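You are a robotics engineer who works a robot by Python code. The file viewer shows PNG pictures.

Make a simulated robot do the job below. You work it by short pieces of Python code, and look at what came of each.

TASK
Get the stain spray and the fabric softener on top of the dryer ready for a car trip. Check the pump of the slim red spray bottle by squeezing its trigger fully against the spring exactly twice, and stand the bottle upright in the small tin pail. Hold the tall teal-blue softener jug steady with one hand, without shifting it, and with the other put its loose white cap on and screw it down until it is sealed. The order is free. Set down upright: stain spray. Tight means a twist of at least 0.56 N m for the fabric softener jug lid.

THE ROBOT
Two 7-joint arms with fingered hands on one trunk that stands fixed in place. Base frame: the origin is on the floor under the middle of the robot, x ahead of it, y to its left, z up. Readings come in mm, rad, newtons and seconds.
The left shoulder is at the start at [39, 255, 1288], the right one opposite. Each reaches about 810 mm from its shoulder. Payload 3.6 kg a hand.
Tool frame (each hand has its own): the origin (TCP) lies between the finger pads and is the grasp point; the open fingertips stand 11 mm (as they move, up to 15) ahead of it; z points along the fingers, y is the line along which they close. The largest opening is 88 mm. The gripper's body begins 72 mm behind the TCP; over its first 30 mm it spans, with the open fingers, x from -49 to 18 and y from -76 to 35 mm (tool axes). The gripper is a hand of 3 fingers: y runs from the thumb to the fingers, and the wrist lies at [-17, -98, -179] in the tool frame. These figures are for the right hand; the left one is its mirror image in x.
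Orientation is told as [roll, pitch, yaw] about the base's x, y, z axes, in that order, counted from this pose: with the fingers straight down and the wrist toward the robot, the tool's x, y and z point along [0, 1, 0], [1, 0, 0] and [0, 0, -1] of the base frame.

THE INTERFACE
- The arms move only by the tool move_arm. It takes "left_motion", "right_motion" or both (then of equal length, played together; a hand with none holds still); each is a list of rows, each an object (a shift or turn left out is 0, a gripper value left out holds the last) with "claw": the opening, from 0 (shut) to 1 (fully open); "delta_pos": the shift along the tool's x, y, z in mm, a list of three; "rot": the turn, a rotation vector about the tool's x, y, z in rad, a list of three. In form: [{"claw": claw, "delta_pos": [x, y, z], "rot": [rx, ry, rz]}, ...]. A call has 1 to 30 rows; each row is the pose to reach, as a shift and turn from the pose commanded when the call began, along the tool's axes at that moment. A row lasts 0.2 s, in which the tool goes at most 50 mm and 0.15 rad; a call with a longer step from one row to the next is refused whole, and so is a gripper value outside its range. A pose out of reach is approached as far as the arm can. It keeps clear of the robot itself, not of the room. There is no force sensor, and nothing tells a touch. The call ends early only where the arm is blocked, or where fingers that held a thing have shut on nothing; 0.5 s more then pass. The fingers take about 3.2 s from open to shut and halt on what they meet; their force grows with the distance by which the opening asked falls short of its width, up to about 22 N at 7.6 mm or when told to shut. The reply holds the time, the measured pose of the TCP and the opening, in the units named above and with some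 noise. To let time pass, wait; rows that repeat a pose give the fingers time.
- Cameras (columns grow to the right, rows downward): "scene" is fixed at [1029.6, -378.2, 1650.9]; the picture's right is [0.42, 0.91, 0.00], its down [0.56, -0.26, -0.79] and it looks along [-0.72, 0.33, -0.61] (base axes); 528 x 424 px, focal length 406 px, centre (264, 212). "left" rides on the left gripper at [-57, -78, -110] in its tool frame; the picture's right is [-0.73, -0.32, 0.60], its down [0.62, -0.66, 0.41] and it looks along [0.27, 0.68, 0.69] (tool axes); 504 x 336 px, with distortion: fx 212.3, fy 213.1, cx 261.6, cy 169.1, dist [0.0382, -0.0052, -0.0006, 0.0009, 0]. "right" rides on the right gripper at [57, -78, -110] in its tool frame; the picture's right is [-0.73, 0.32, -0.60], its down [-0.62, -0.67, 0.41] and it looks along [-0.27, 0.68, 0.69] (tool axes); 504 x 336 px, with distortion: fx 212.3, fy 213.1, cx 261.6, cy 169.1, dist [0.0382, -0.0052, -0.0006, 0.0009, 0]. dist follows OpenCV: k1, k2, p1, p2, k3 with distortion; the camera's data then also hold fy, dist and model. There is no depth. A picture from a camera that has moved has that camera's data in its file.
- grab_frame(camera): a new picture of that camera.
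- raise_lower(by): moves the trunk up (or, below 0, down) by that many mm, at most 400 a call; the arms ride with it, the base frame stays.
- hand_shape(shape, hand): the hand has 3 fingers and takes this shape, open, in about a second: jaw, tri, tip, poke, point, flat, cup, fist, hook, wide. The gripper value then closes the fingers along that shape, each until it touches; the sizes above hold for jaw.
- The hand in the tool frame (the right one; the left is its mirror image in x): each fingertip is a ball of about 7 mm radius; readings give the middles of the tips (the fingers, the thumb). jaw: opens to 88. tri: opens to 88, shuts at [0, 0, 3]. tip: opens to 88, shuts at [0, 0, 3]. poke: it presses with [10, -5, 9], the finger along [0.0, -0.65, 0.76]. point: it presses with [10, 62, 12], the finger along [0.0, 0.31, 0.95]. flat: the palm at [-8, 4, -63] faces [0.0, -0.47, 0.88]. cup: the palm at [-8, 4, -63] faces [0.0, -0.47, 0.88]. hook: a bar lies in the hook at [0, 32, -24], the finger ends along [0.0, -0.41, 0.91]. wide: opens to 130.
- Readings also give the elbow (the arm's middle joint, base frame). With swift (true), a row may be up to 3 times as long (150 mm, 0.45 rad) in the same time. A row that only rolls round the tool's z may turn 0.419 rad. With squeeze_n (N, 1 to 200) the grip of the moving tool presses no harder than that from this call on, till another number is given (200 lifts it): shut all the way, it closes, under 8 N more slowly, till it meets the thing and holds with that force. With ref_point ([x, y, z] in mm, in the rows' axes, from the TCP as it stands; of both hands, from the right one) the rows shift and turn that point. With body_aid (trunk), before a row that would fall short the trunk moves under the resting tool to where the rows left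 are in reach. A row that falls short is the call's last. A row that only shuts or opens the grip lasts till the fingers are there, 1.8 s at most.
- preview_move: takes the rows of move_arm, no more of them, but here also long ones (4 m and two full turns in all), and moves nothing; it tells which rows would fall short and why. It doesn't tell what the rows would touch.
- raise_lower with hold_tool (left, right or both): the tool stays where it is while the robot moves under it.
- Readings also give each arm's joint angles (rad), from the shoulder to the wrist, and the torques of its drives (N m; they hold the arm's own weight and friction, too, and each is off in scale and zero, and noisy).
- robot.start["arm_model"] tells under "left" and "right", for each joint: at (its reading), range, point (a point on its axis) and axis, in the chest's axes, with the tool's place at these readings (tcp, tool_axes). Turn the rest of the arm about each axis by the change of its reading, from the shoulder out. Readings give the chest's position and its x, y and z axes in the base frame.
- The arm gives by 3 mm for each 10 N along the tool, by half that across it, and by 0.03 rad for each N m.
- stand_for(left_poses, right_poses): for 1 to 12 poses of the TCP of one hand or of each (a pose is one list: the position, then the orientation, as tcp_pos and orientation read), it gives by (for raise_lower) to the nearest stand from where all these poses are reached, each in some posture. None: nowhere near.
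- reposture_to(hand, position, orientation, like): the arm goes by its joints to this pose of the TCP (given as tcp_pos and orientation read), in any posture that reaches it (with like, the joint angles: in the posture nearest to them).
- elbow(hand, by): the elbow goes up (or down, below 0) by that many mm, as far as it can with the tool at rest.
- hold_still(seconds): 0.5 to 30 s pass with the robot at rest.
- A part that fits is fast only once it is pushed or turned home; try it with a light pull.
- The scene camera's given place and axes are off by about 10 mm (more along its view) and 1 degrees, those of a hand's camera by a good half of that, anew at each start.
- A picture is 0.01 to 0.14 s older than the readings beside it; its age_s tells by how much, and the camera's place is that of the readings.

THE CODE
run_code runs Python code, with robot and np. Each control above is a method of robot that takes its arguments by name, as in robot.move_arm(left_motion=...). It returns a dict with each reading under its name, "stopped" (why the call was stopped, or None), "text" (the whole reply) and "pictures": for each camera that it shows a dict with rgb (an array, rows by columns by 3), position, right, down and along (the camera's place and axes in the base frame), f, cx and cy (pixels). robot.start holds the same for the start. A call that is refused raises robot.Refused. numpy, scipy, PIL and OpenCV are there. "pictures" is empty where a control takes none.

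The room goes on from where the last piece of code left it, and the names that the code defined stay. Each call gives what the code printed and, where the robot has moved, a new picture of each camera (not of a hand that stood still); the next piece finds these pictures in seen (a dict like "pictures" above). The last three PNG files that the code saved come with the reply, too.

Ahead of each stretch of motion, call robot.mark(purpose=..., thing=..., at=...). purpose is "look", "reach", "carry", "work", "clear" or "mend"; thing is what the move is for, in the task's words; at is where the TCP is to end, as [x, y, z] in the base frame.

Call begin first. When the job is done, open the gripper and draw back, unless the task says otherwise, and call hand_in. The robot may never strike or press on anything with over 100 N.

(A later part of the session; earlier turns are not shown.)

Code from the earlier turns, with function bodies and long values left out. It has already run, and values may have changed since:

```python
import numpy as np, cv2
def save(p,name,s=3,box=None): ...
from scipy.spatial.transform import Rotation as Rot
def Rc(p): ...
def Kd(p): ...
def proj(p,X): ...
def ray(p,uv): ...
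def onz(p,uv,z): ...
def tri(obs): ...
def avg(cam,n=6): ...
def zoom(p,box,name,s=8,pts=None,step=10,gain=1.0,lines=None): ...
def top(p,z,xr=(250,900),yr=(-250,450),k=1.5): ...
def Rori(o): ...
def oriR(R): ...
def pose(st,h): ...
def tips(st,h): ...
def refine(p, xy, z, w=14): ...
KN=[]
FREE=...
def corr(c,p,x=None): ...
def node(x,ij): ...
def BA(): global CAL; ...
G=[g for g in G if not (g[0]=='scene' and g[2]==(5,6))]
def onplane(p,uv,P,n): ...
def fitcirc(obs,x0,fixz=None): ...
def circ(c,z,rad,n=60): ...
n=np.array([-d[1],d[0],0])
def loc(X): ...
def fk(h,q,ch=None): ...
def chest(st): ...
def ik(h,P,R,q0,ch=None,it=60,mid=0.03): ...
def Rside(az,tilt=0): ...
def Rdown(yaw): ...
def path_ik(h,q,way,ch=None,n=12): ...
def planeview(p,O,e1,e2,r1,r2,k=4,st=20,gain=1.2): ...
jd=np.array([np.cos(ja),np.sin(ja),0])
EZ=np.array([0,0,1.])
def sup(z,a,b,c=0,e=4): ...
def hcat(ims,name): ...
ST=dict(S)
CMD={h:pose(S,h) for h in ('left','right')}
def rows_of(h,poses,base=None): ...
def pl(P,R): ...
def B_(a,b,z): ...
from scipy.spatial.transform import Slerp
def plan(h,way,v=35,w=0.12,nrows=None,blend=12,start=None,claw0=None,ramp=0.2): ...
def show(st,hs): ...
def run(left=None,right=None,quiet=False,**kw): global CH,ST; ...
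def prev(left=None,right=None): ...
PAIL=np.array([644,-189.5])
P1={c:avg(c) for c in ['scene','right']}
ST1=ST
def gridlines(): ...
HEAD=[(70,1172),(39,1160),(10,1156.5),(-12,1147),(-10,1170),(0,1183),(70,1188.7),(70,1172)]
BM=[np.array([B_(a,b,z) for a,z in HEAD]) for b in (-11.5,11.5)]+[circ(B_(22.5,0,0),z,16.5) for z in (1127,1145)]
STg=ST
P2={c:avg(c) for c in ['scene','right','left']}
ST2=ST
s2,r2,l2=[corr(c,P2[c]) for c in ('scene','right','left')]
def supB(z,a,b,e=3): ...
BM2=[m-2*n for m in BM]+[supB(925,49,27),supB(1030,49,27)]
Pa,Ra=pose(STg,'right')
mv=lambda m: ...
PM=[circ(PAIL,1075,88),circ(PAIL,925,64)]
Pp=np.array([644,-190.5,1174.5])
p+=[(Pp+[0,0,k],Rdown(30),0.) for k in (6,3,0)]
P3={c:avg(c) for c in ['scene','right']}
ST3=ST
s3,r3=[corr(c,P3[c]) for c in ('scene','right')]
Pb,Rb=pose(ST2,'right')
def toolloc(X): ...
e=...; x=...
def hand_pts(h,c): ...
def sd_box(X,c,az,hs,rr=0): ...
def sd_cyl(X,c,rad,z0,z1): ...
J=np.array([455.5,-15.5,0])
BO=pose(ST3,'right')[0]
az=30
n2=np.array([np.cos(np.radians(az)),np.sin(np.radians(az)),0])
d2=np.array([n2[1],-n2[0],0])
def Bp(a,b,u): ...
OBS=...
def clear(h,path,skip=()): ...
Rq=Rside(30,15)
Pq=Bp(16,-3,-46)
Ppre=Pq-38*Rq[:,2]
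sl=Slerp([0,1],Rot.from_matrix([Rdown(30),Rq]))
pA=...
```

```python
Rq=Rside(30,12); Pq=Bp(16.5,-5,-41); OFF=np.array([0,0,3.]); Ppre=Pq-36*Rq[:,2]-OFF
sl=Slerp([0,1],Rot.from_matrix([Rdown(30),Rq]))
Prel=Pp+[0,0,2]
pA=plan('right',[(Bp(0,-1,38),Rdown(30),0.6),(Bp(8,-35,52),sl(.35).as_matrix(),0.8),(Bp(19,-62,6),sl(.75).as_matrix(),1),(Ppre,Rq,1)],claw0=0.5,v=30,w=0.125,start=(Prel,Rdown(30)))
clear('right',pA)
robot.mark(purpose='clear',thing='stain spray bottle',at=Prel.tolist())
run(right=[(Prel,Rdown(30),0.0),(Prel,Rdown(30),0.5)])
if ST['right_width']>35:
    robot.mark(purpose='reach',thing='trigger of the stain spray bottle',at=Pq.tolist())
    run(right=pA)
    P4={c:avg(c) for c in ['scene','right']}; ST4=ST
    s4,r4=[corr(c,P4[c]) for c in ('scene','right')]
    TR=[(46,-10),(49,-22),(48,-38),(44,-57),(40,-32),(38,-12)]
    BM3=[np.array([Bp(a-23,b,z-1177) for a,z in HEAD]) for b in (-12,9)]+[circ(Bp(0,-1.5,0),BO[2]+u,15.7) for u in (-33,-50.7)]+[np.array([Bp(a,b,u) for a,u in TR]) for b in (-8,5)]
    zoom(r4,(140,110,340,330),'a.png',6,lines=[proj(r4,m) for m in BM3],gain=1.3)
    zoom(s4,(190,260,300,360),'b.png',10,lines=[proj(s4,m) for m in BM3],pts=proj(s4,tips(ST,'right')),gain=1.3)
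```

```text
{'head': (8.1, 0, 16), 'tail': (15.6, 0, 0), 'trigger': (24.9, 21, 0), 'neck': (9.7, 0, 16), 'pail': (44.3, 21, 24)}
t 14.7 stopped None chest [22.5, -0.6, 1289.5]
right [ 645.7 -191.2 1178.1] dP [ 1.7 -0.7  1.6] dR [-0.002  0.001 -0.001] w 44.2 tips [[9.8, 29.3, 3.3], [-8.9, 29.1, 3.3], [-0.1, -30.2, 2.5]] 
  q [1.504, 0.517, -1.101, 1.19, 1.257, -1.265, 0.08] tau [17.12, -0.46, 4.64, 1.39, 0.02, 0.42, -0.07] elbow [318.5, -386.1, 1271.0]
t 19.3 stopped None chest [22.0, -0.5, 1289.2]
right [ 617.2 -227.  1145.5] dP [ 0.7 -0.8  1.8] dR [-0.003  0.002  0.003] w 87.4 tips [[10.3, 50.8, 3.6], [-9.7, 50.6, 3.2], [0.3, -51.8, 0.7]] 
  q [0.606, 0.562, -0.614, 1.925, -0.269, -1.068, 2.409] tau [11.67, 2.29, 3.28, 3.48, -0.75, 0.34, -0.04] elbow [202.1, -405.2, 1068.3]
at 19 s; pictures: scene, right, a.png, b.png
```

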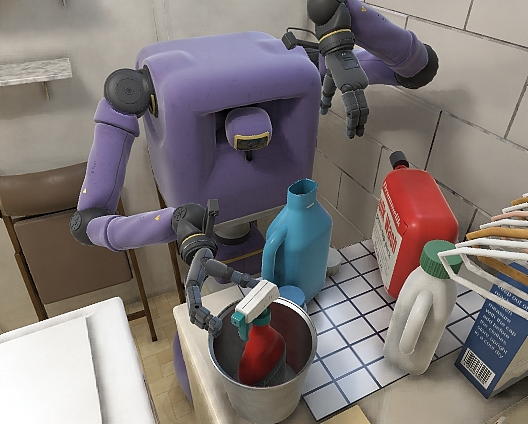

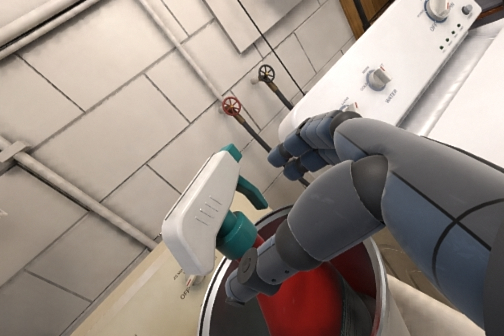

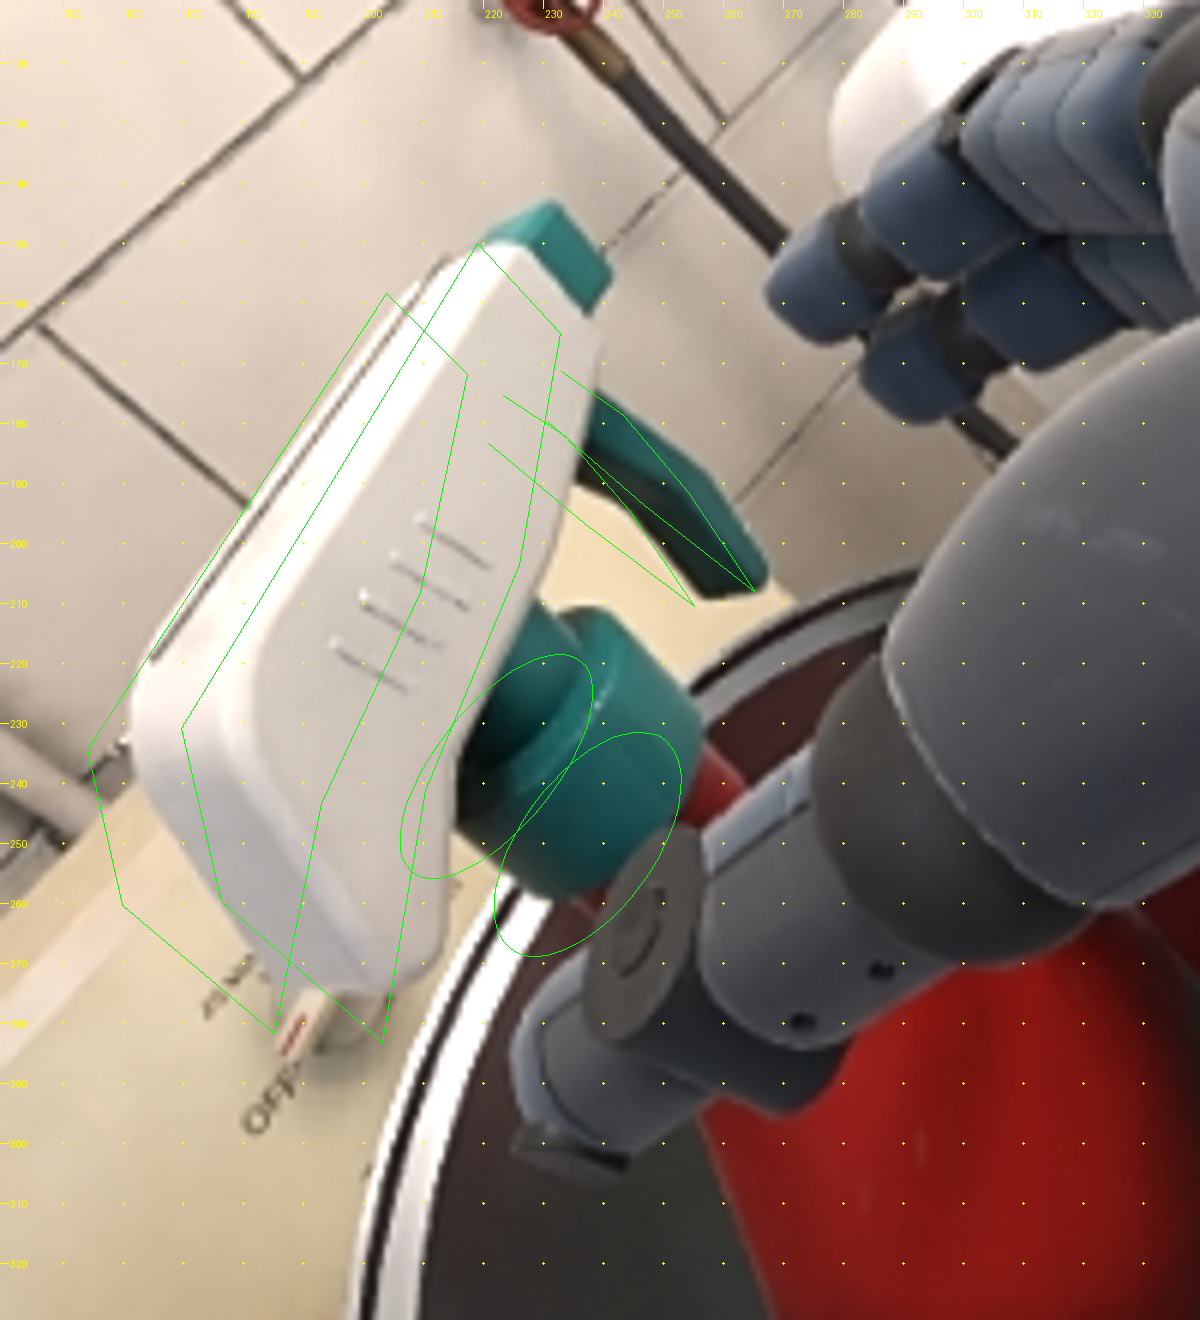

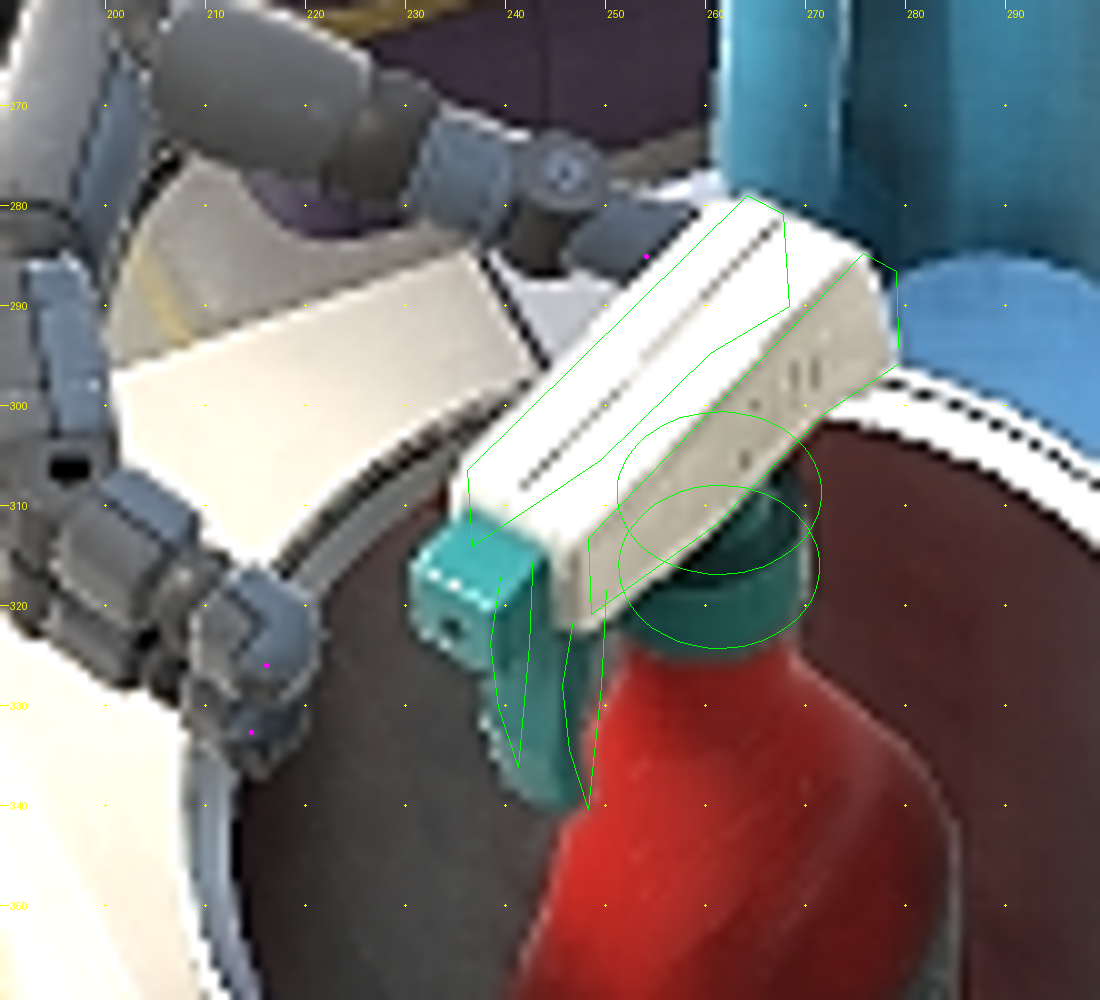

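```python
def addgrid(c,p,ijs,sg=0.6):
    pc=corr(c,p)
    for ij in ijs:
        X=node(CAL,ij); uv=refine(pc,X[:2],X[2]); e=uv-proj(pc,X)[0]
        print(ij,uv.round(1),e.round(1),end=' | ')
        if np.linalg.norm(e)<4: G.append((c,p,ij,uv,sg))
    print()
addgrid('right',P2['right'],[(4,2),(5,2),(6,2),(5,1),(6,1),(4,3),(5,3),(3,3),(4,4),(5,4)])
addgrid('right',P3['right'],[(4,2),(5,2),(6,2),(5,1),(6,1),(4,1),(5,3),(4,3)])
for ij,uv in [((0,0),(83,224)),((1,0),(123,203)),((2,0),(154,186)),((3,0),(179.5,172.5)),((4,0),(200.5,161))]: G.append(('right',P1['right'],ij,np.array(uv),1.0))
t4=tips(ST4,'right'); t1=tips(ST1,'right')
KN+=[('scene',P4['scene'],t4[0],np.array((216,324.5)),1.2),('scene',P4['scene'],t4[1],np.array((214.7,331.5)),1.2),('scene',P1['scene'],t1[1],np.array((196.5,235.7)),1.2),('scene',P1['scene'],t1[0],np.array((205,231)),1.2),
     ('right',P1['right'],t1[0],np.array((270,171)),1.5),('right',P1['right'],t1[1],np.array((287.5,185)),1.5)]
FREE['sb4']=[('scene',P4['scene'],(267.5,281.3),.7),('right',P4['right'],(164.5,219.5),1.)]
FREE['sf4']=[('scene',P4['scene'],(241.5,308.5),.7),('right',P4['right'],(214,152.5),1.5)]
FREE['nz4']=[('scene',P4['scene'],(230.5,316),.7),('right',P4['right'],(231.5,143),1.)]
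FREE['seamb'].append(('right',P1['right'],(246.5,188),1.))
o=BA()
s4,r4=[corr(c,P4[c]) for c in ('scene','right')]
def bl(X): v=X-BO; return np.round([v@d2,v@n2,v[2]],1)
for nm,a,b in [('seam back',(267.5,281.3),(164.5,219.5)),('seam front',(241.5,308.5),(214,152.5)),('nozzle',(230.5,316),(231.5,143)),('tip-',(239,336),(267.3,206)),('tip+',(245,340.3),(258,208.5))]:
    X,e=tri([(s4,a),(r4,b)]); print(nm,bl(X),e)
x,e=fitcirc([(s4,[(252,323),(256,325),(261,325.5),(266,324),(269.5,319.5)]),(r4,[(256.5,229.5),(256,235),(252,245),(243,255),(235,259.3),(229,258)])],[644,-189,1130,16]); print('collar bottom',bl(x[:3]),x[3],e)
x,e=fitcirc([(s4,[(255,318),(261,318.7),(266,317),(269.3,312.5)]),(r4,[(240,211),(241,220),(236,232),(228,242),(220,247),(215.5,245.5)])],[644,-189,1145,16]); print('collar top',bl(x[:3]),x[3],e)
for nm,uv in [('f1',(239,174.5)),('f2',(245,179)),('f3',(257,188)),('f4',(263,196.5)),('f5',(267.5,204.5)),('b1',(266,207.5)),('b2',(253,193)),('b3',(237,184))]: print(nm,bl(onplane(r4,uv,Bp(0,-8,0),n2)))
```

```text
(4, 2) [ 68.7 196.1] [ 0.4 -0.4] | (5, 2) [ 99.9 187.7] [ 0.3 -0.3] | (6, 2) [126.1 180.5] [ 0.3 -0.3] | (5, 1) [113.1 216.7] [ 0.2 -0.4] | (6, 1) [138.7 207.1] [ 0.2 -0.4] | (4, 3) [ 55.  165.3] [ 0.5 -0.3] | (5, 3) [ 86.8 159.5] [ 0.4 -0.2] | (3, 3) [ 16.7 172.3] [ 0.5 -0.3] | (4, 4) [ 41.2 135. ] [ 0.5 -0.5] | (5, 4) [ 73.8 131.7] [ 0.5 -0.4] | 
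(4, 2) [ 64.5 153.8] [-0.8  0.4] | (5, 2) [107.2 147.2] [-0.6  0.3] | (6, 2) [141.1 141.8] [-0.5  0.3] | (5, 1) [125.7 185.9] [-0.7  0.2] | (6, 1) [168.2 176.7] [9.3 0.4] | (4, 1) [ 82.5 199.1] [-3.   1.6] | (5, 3) [ 89.  109.7] [-0.5  0.4] | (4, 3) [ 44.9 111.5] [-0.7  0.4] | 
cams [[-0.327 -6.867 22.598 -0.011 -0.016 -0.009]
 [-4.904 -4.474 11.991  0.001 -0.005 -0.001]
 [-2.395 -0.826 -5.253  0.003  0.012 -0.003]] 
sd [[2.054 1.975 1.909 0.003 0.003 0.002]
 [0.967 0.981 1.283 0.003 0.002 0.003]
 [0.591 0.772 1.228 0.002 0.002 0.002]] 
grid [ 381.751 -133.767  918.445   51.131   71.262   -0.002] [0.826 0.646 1.348 0.12  0.178 0.002] rms 0.5630929355215949
seamb [ 424.453 -217.068 1183.124]
seamf [ 445.522 -277.817 1188.039]
blue [ 541.835  -84.568 1016.27 ]
sb4 [ 632.808 -179.5   1190.694]
sf4 [ 663.89  -235.182 1192.245]
nz4 [ 665.383 -252.411 1187.199]
seam back [-16.   -2.6  10.6] [array([-0.2,  0.2]), array([-0.8,  0.4])]
seam front [48.1 -3.7 12. ] [array([-0.4,  0.1]), array([-0.6,  0.4])]
nozzle [ 63.6 -11.    7. ] [array([-0.2,  0. ]), array([-0.2,  0.2])]
tip- [ 47.1 -10.  -56.2] [array([ 0.6, -0.1]), array([ 0.8, -0.6])]
tip+ [ 47.3   2.  -56.8] [array([ 0.9, -0.2]), array([ 1.2, -0.9])]
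collar bottom [  6.9  -2.  -49.4] 15.64123980734535 [-0.6 -0.7 -0.2  0.7  1.   0.8  0.3  0.2 -0.2 -0.3 -0.8]
collar top [  7.2  -1.7 -32. ] 15.946789344993952 [-0.4 -0.1  0.4  0.1  0.7 -0.8 -0.2  0.9  0.7 -1.3]
f1 [ 48.6  -8.  -15.6]
f2 [ 50.1  -8.  -22.8]
f3 [ 53.3  -8.  -38.3]
f4 [ 51.6  -8.  -48.3]
f5 [ 49.   -8.  -56.8]
b1 [ 45.2  -8.  -56.4]
b2 [ 45.7  -8.  -36.6]
b3 [ 39.8  -8.  -18.4]
at 19 s; pictures: none, as the robot has not moved
```

```python
G=[g for g in G if not (g[1] is P3['right'] and g[2]==(4,1))]
for uv in [(203,273),(212,268),(213.5,255),(216,235)]: print(bl(onplane(r4,uv,Bp(0,-12.5,0),n2)))
OFF=pose(ST,'right')[0]-CMD['right'][0]
Rq=Rside(29,11); Pq=Bp(22,-6.4,-42)-OFF
p=plan('right',[(Pq,Rq,0.84)],v=12)+[(Pq,Rq,0.77)]
run(right=p)
def look2(gain=1.3):
    global Pn,sn,rn
    Pn={c:avg(c,4) for c in ['scene','right']}; sn,rn=[corr(c,Pn[c]) for c in ('scene','right')]
    zoom(rn,(160,90,340,300),'a.png',6,pts=proj(rn,tips(ST,'right')),gain=gain)
    zoom(sn,(200,265,300,365),'b.png',10,pts=proj(sn,tips(ST,'right')),gain=gain)
    print([bl(t) for t in tips(ST,'right')])
look2(); P5=Pn
```

```text
[-30.  -12.5 -25.6]
[-24.8 -12.5 -29.8]
[-18.1 -12.5 -26.5]
[ -6.9 -12.5 -21.1]
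t 21.1 stopped None chest [22.0, -0.2, 1289.0]
right [ 646.9 -213.2 1139.4] dP [-1.  0.  3.] dR [-0.002 -0.003 -0.001] w 65.3 tips [[9.7, 39.4, 4.9], [-10.4, 38.3, 3.8], [-1.0, -35.1, 3.0]] 
  q [0.661, 0.475, -0.646, 1.78, -0.342, -1.019, 2.449] tau [11.94, 1.66, 3.66, 3.11, -0.67, 0.15, -0.04] elbow [220.6, -382.4, 1065.4]
[array([ 59.9,  -1.5, -32.1]), array([ 58.8,  -6.4, -51.6]), array([-14.6,  -4. , -42.5])]
at 21 s; pictures: scene, right, a.png, b.png
```

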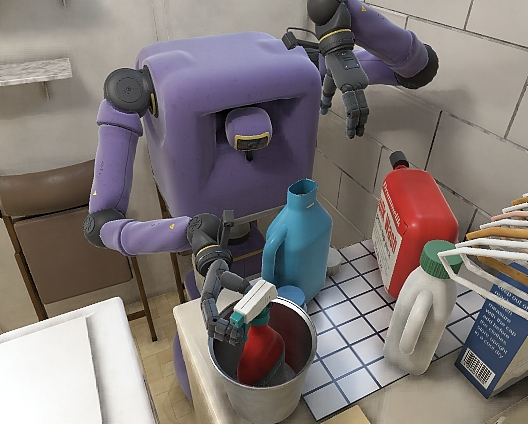

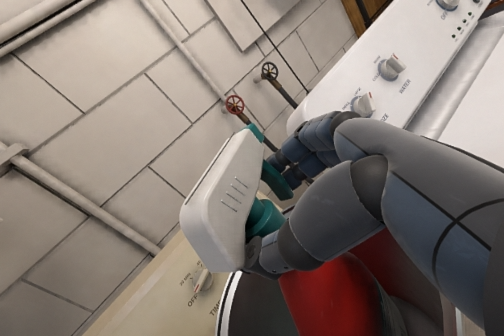

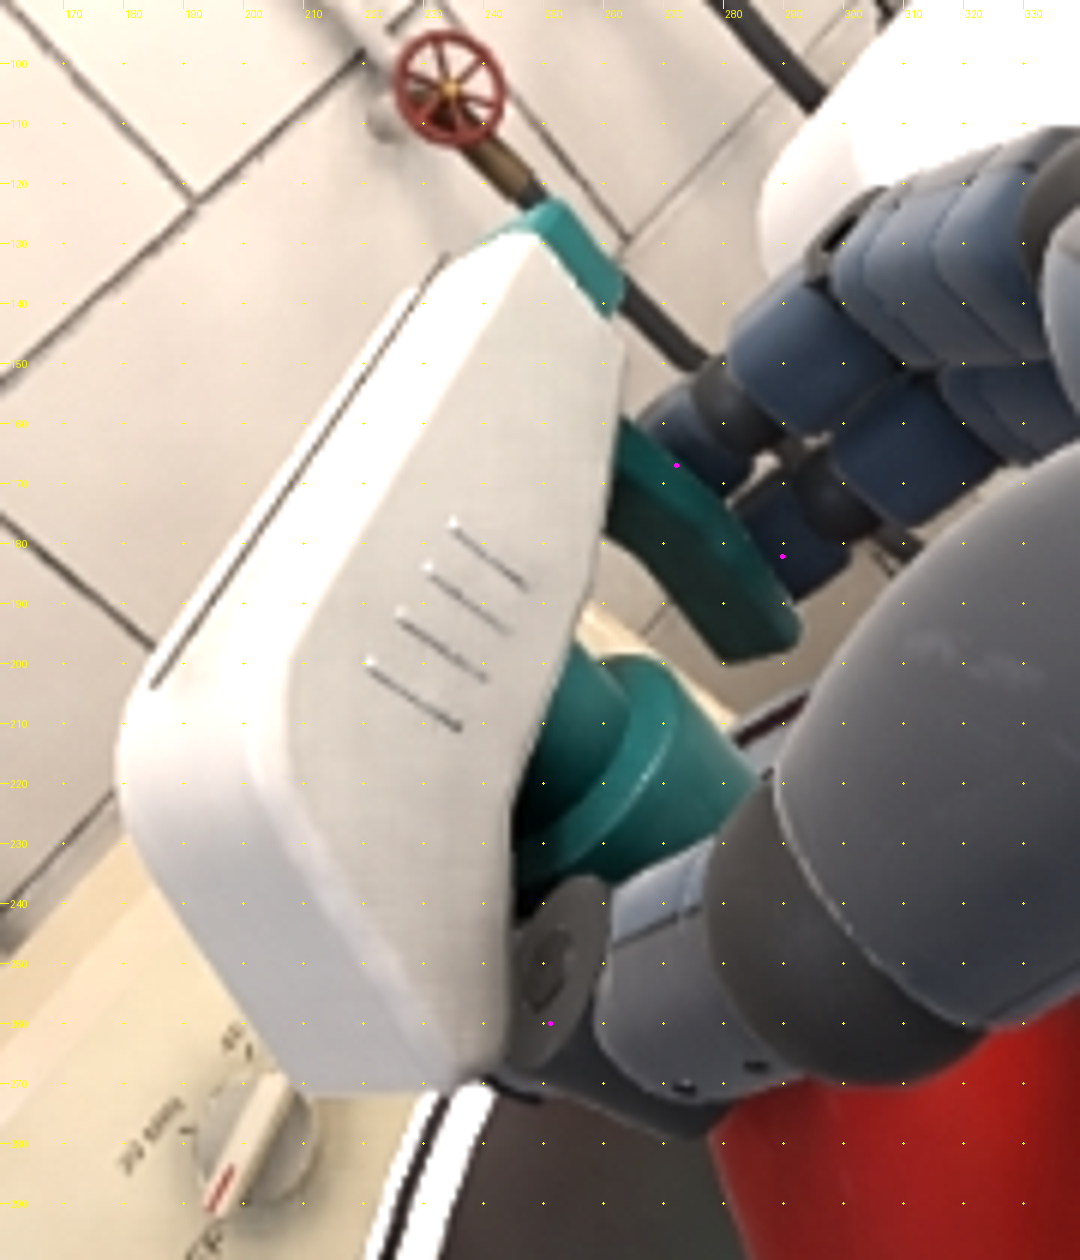

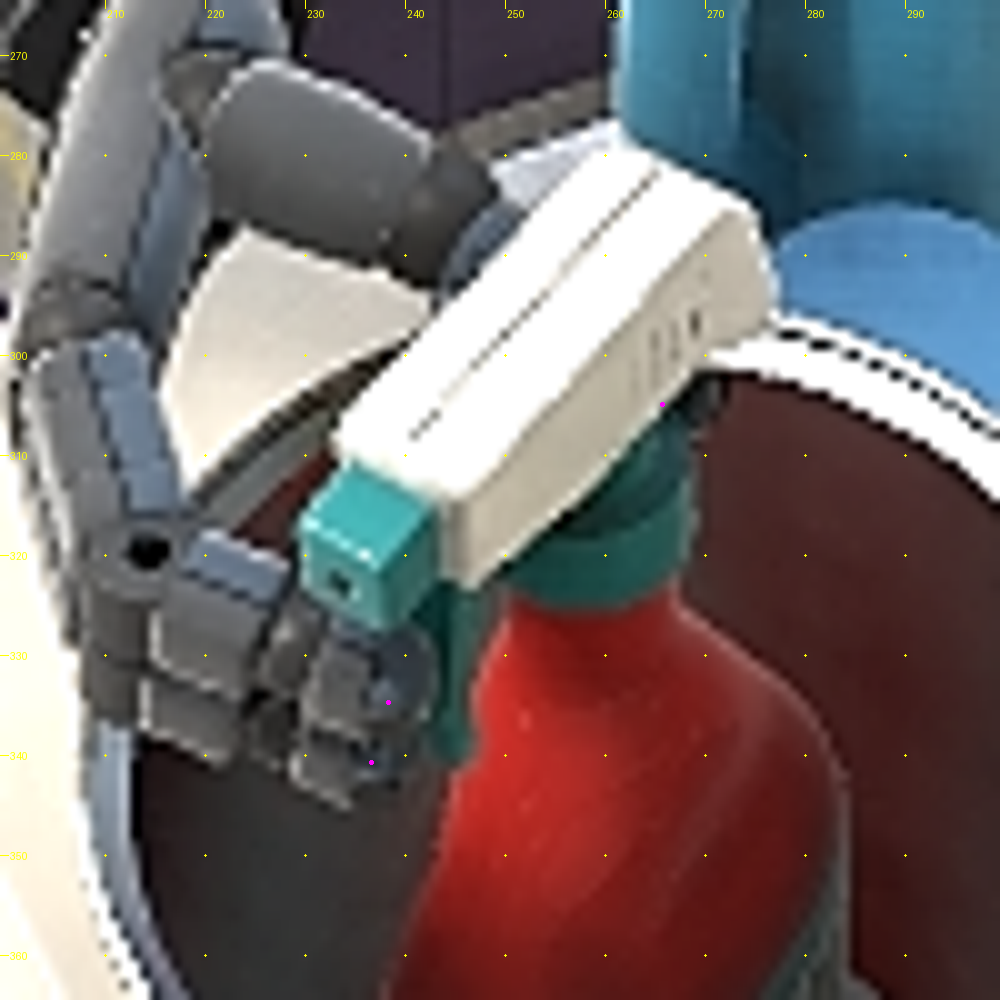

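```python
ST5=ST
dq=Rq[:,1]
robot.mark(purpose='work',thing='trigger of the stain spray bottle',at=(Pq-6*dq).tolist())
sq=[(Pq-2*dq,Rq,60/88),(Pq-4*dq,Rq,55/88),(Pq-6*dq,Rq,50/88),(Pq-6*dq,Rq,0.28)]
run(right=sq)
look2(); P6=Pn; ST6=ST
```

```text
t 23.3 stopped None chest [22.6, -0.1, 1287.8]
right [ 645.7 -208.  1137.8] dP [0.7 0.  1.4] dR [ 0.007  0.005 -0.   ] w 45.4 tips [[10.3, 32.0, 3.9], [-10.1, 32.3, 4.1], [0.0, -30.8, 3.2]] 
  q [0.66, 0.461, -0.646, 1.785, -0.344, -1.033, 2.447] tau [15.25, 1.22, 4.56, 5.05, -1.52, 0.77, -0.17] elbow [223.2, -377.5, 1063.9]
[array([ 47.5,  -0.6, -33.3]), array([ 47.6,  -4.3, -53.4]), array([-15.4,  -2.2, -42.7])]
at 23 s; pictures: scene, right, a.png, b.png
```

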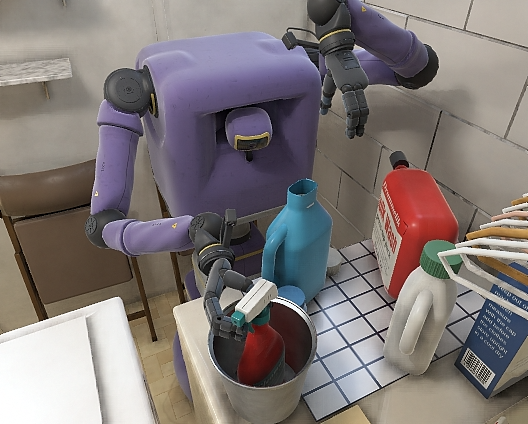

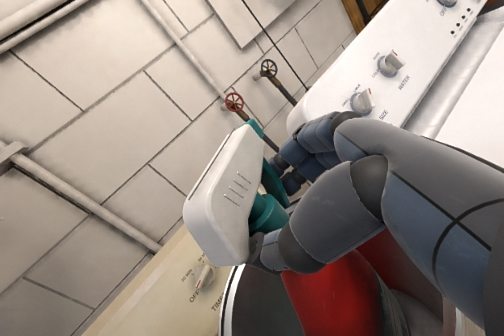

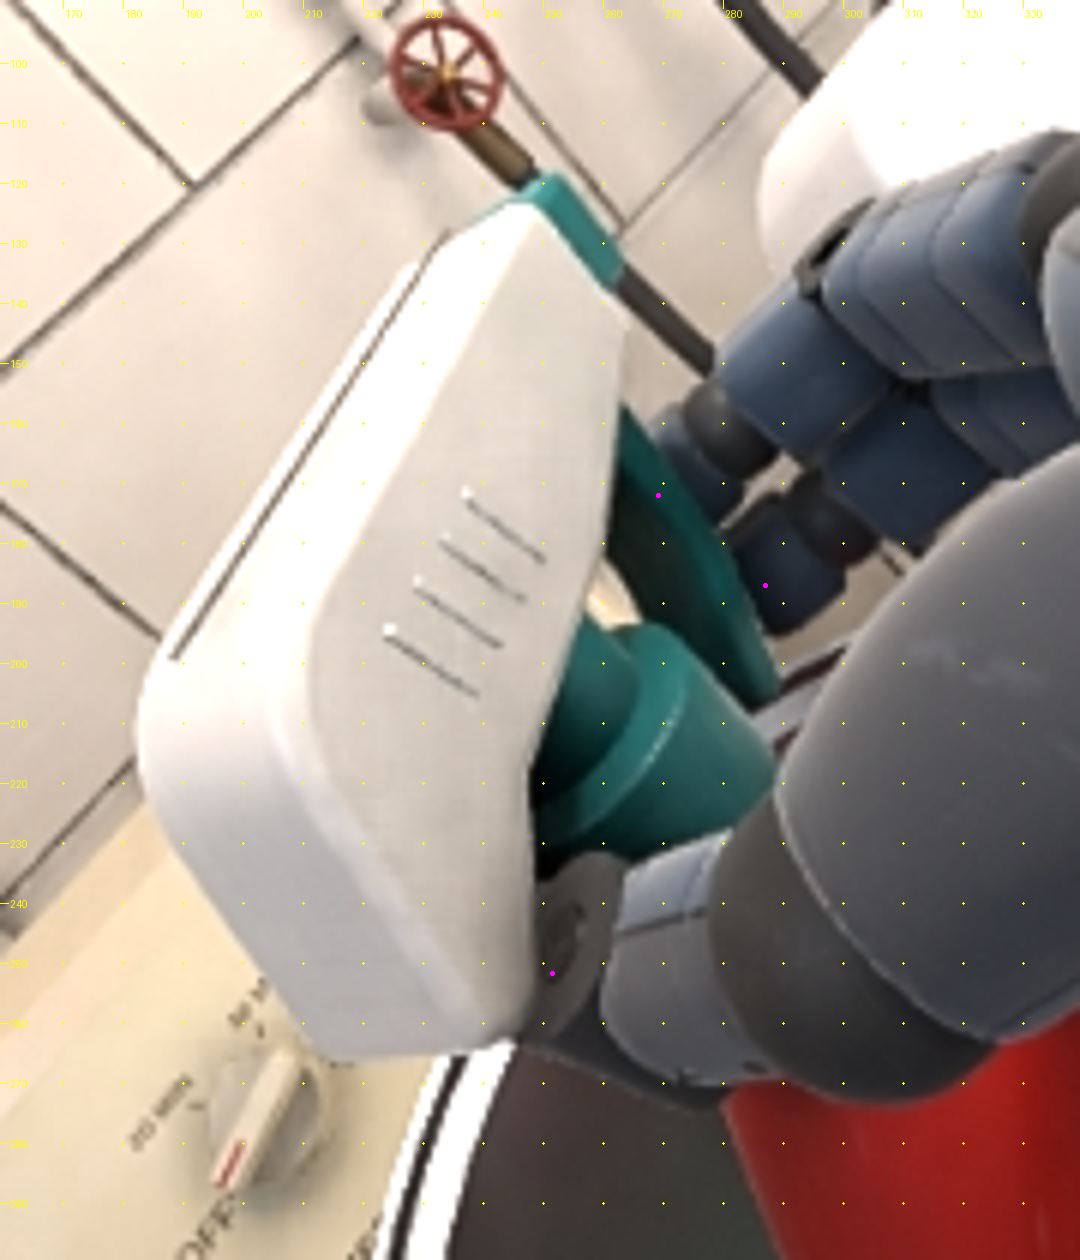

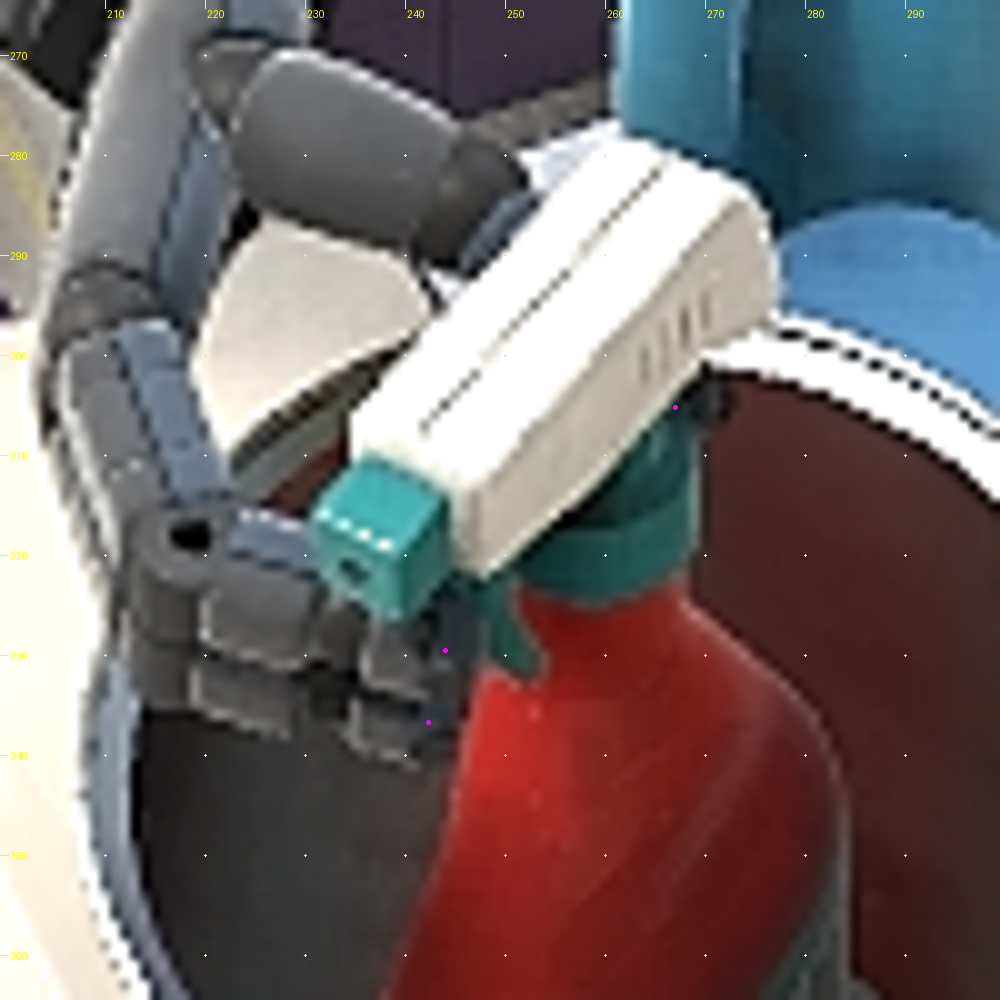

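```python
s6,r6=[corr(c,P6[c]) for c in ('scene','right')]; s5,r5=[corr(c,P5[c]) for c in ('scene','right')]
def frame(sc,rc,a1,b1,a2,b2):
    X1,e1=tri([(sc,a1),(rc,b1)]);X2,e2=tri([(sc,a2),(rc,b2)]); print(bl(X1),bl(X2),e1,e2); return X1,X2
f5=frame(s5,r5,(265.5,281.5),(185,204),(240.5,308.5),(234,132))
f6=frame(s6,r6,(266,280.5),(188.5,199),(241.7,307.5),(234.5,128))
print('tip+ now',bl(tri([(s6,(253,333)),(r6,(277,210))])[0]))
ims=[]
for rc,f in ((r5,f5),(r6,f6)):
    e1=f[1]-f[0]; e1[2]=0; e1/=np.linalg.norm(e1); nn=np.array([-e1[1],e1[0],0])
    ims.append(planeview(rc,f[0]-6.5*nn+23*e1-11*EZ,e1,EZ,(-10,70),(-75,15),10,10,gain=2.0))
hcat(ims,'a.png')
```

```text
[-14.6  -4.8  10.6] [48.8 -4.6 12.3] [array([ 0., -0.]), array([ 0.1, -0. ])] [array([-0.2,  0. ]), array([-0.3,  0.3])]
[-17.4  -5.8   9.7] [46.  -4.6 11.7] [array([0., 0.]), array([-0.,  0.])] [array([-0.2,  0. ]), array([-0.3,  0.3])]
tip+ now [ 29.9   3.5 -58. ]
at 23 s; pictures: a.png
```

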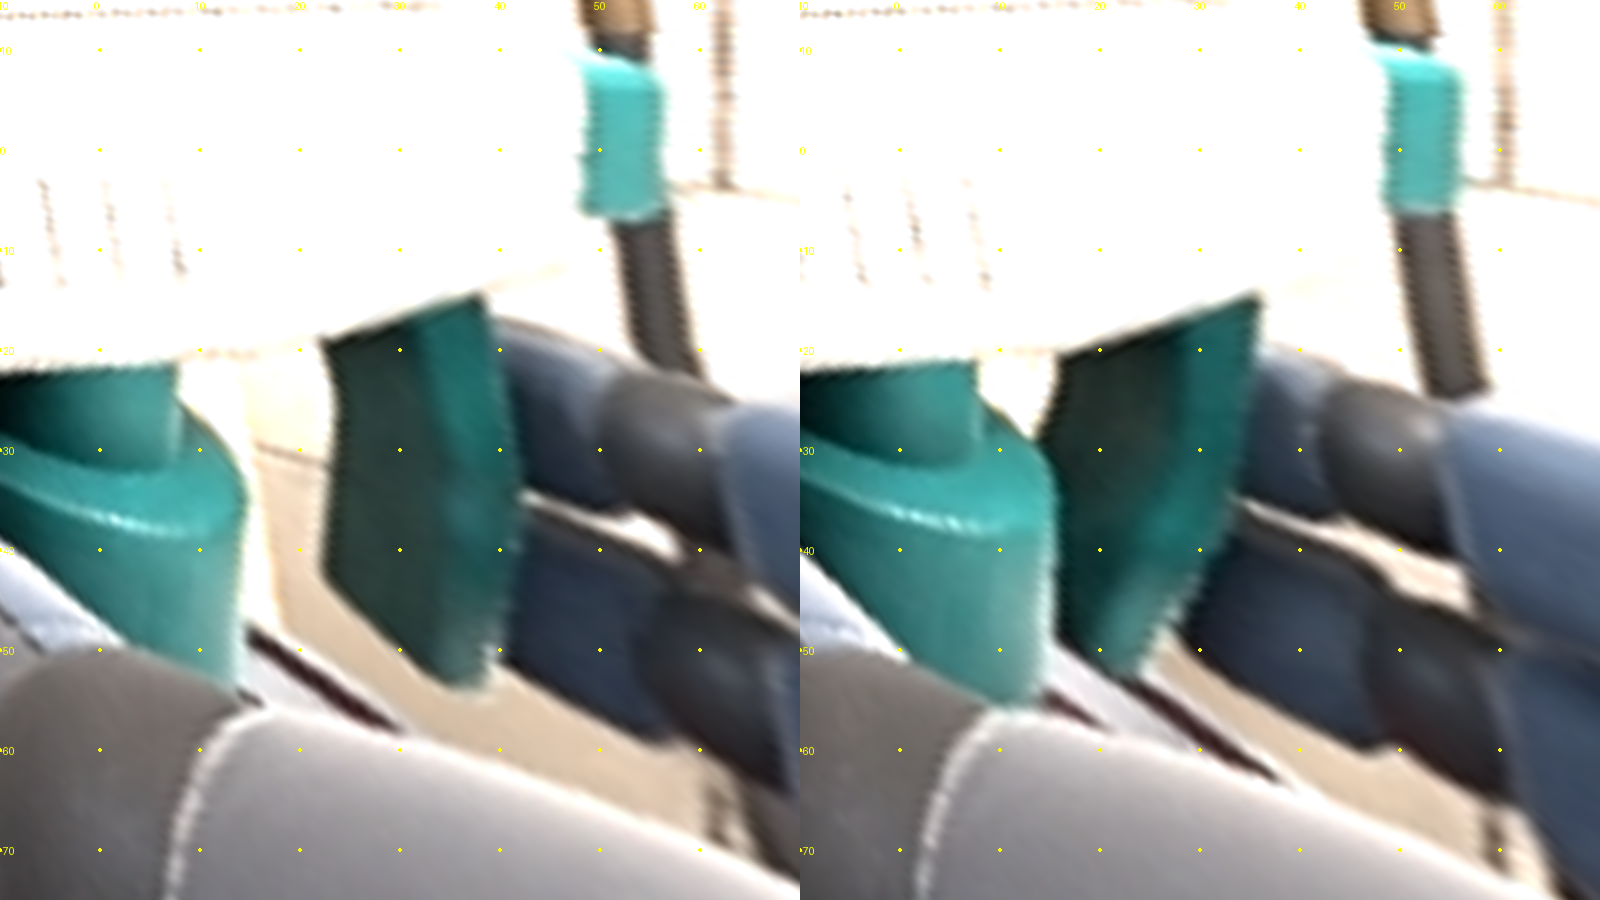

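```python
run(right=[(Pq-6*dq,Rq,0.28)]*2,squeeze_n=13)
P7={c:avg(c,4) for c in ['scene','right']}; ST7=ST
def align(pa,pb):
    # warp pb onto pa by the spray head (homography from ECC within head mask)
    ga,gb=[np.asarray(p['rgb'],np.float32).mean(2) for p in (pa,pb)]
    m=np.zeros(ga.shape,np.uint8); cv2.fillPoly(m,[np.array([(186,205),(236,132),(248,128),(257,142),(252,190),(242,220),(240,255),(216,258)])],255)
    W=np.eye(2,3,dtype=np.float32); cc,W=cv2.findTransformECC(ga,gb,W,cv2.MOTION_EUCLIDEAN,(3,200,1e-6),m,5)
    q=dict(pa); q['rgb']=cv2.warpAffine(np.asarray(pb['rgb'],np.float32),W,(504,336),flags=cv2.INTER_CUBIC|cv2.WARP_INVERSE_MAP); print('ecc',round(cc,3),W.ravel()); return q
def trigview(ps,name='a.png'):
    e1=f6[1]-f6[0]; e1[2]=0; e1/=np.linalg.norm(e1); nn=np.array([-e1[1],e1[0],0])
    hcat([planeview(align(r6,p),f6[0]-6.5*nn+23*e1-11*EZ,e1,EZ,(0,55),(-65,0),11,5,gain=2.0) for p in ps],name)
trigview([P6['right'],P7['right']])
```

```text
t 24.2 stopped None chest [22.6, -0.2, 1287.8]
right [ 645.6 -207.6 1138.9] dP [0.6 0.4 2.5] dR [ 0.004  0.002 -0.001] w 47.5 tips [[10.2, 32.8, 3.0], [-10.1, 33.5, 3.1], [-1.6, -33.1, 2.2]] 
  q [0.658, 0.463, -0.646, 1.789, -0.346, -1.033, 2.445] tau [14.59, 1.89, 4.18, 5.1, -1.5, 0.78, -0.11] elbow [219.0, -379.0, 1066.1]
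ecc 1.0 [ 1. -0.  0.  0.  1. -0.]
ecc 0.996 [ 1.    -0.012  1.081  0.012  1.     0.435]
at 24 s; pictures: scene, right, a.png
```

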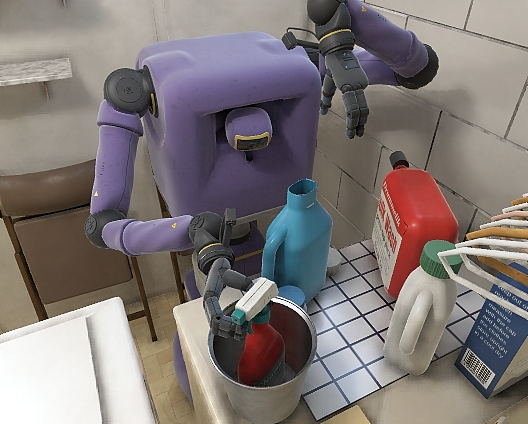

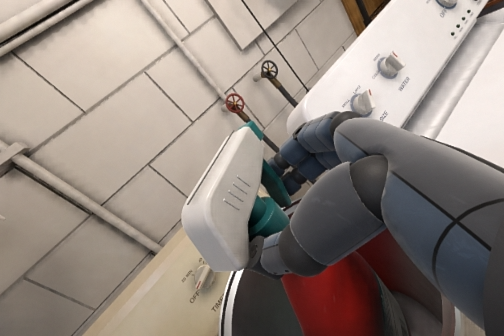

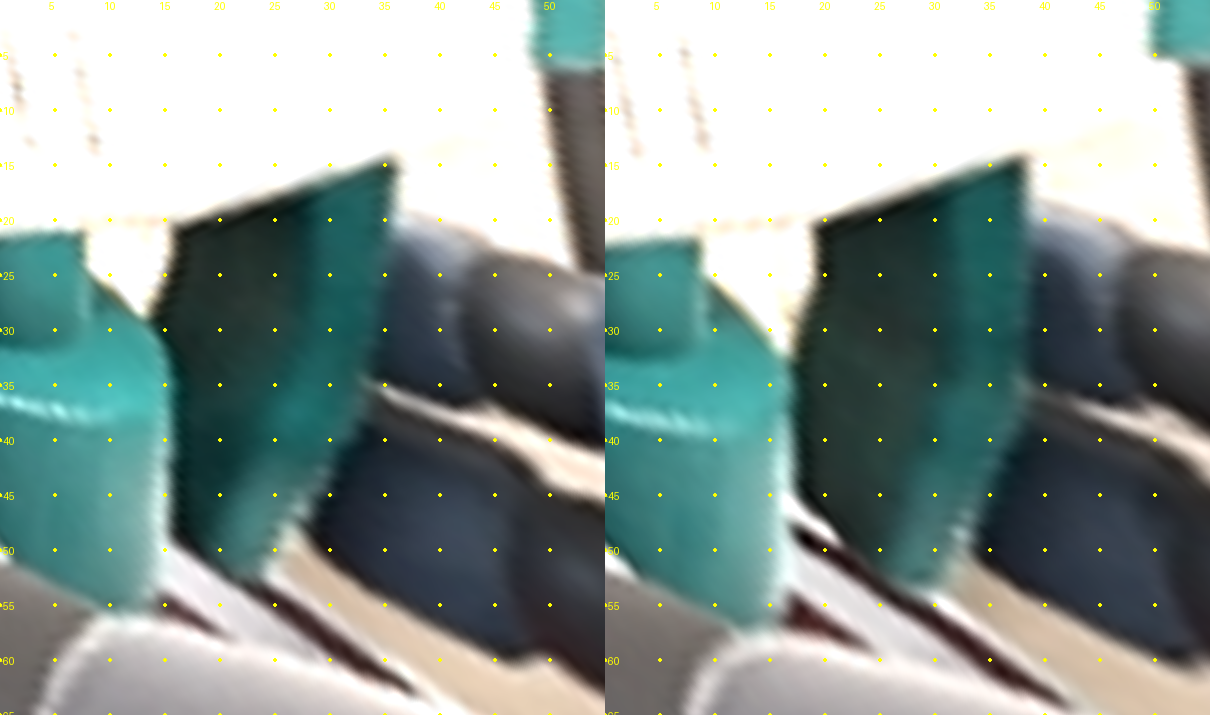

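```python
def about(P,R,pt,rv):
    R2=R@Rot.from_rotvec(rv).as_matrix(); return P+R@np.array(pt)-R2@np.array(pt),R2
Pc=Pq-6*dq
p=[(*about(Pc,Rq,[0,-45,0],[0,0,np.radians(a)]),0.28) for a in (2,4.5,7,9)]
clear('right',[(p[-1][0],p[-1][1],0.55)],skip=('trigger','neck','tail','head'))
robot.mark(purpose='work',thing='trigger of the stain spray bottle',at=p[-1][0].tolist())
run(right=p,squeeze_n=15); print([bl(t) for t in tips(ST,'right')])
P8={c:avg(c,4) for c in ['scene','right']}; ST8=ST
run(right=[p[-1]]*3,squeeze_n=200)
look2(); P9=Pn; ST9=ST
trigview([P6['right'],P8['right'],P9['right']],'c.png')
```

```text
{'pail': (15.5, 0, 24), 'handle': (54.0, 0, 40)}
t 25.7 stopped None chest [22.1, -0.0, 1287.9]
right [ 643.8 -208.  1134.2] dP [0.3 0.2 4.7] dR [-0.004 -0.009  0.003] w 45.8 tips [[10.3, 31.9, 3.2], [-10.3, 32.5, 2.5], [-1.7, -30.2, 2.2]] 
  q [0.651, 0.428, -0.6, 1.798, -0.265, -1.089, 2.466] tau [9.87, 1.15, 1.5, 3.58, 0.14, -0.15, -0.1] elbow [221.7, -369.2, 1061.5]
[array([ 47.5,  -3.9, -41.2]), array([ 45. ,  -8.3, -61.2]), array([-15.7,  -4.3, -43.7])]
t 26.3 stopped None chest [22.1, -0.1, 1287.9]
right [ 643.7 -208.  1134. ] dP [0.2 0.2 4.5] dR [-0.004 -0.009  0.003] w 44.2 tips [[10.3, 31.9, 3.2], [-10.3, 32.5, 2.5], [-0.8, -30.3, 3.3]] 
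  q [0.651, 0.428, -0.6, 1.798, -0.264, -1.091, 2.464] tau [9.96, 0.69, 1.9, 3.65, 0.13, -0.13, -0.1] elbow [221.7, -369.2, 1061.5]
[array([ 47.5,  -4. , -41.4]), array([ 44.9,  -8.4, -61.4]), array([-15.7,  -3.2, -43.2])]
ecc 1.0 [ 1. -0.  0.  0.  1. -0.]
ecc 0.938 [  0.996   0.09  -19.183  -0.09    0.996  25.764]
ecc 0.936 [  0.996   0.086 -18.689  -0.086   0.996  24.516]
at 26 s; pictures: scene, right, a.png, b.png, c.png
```

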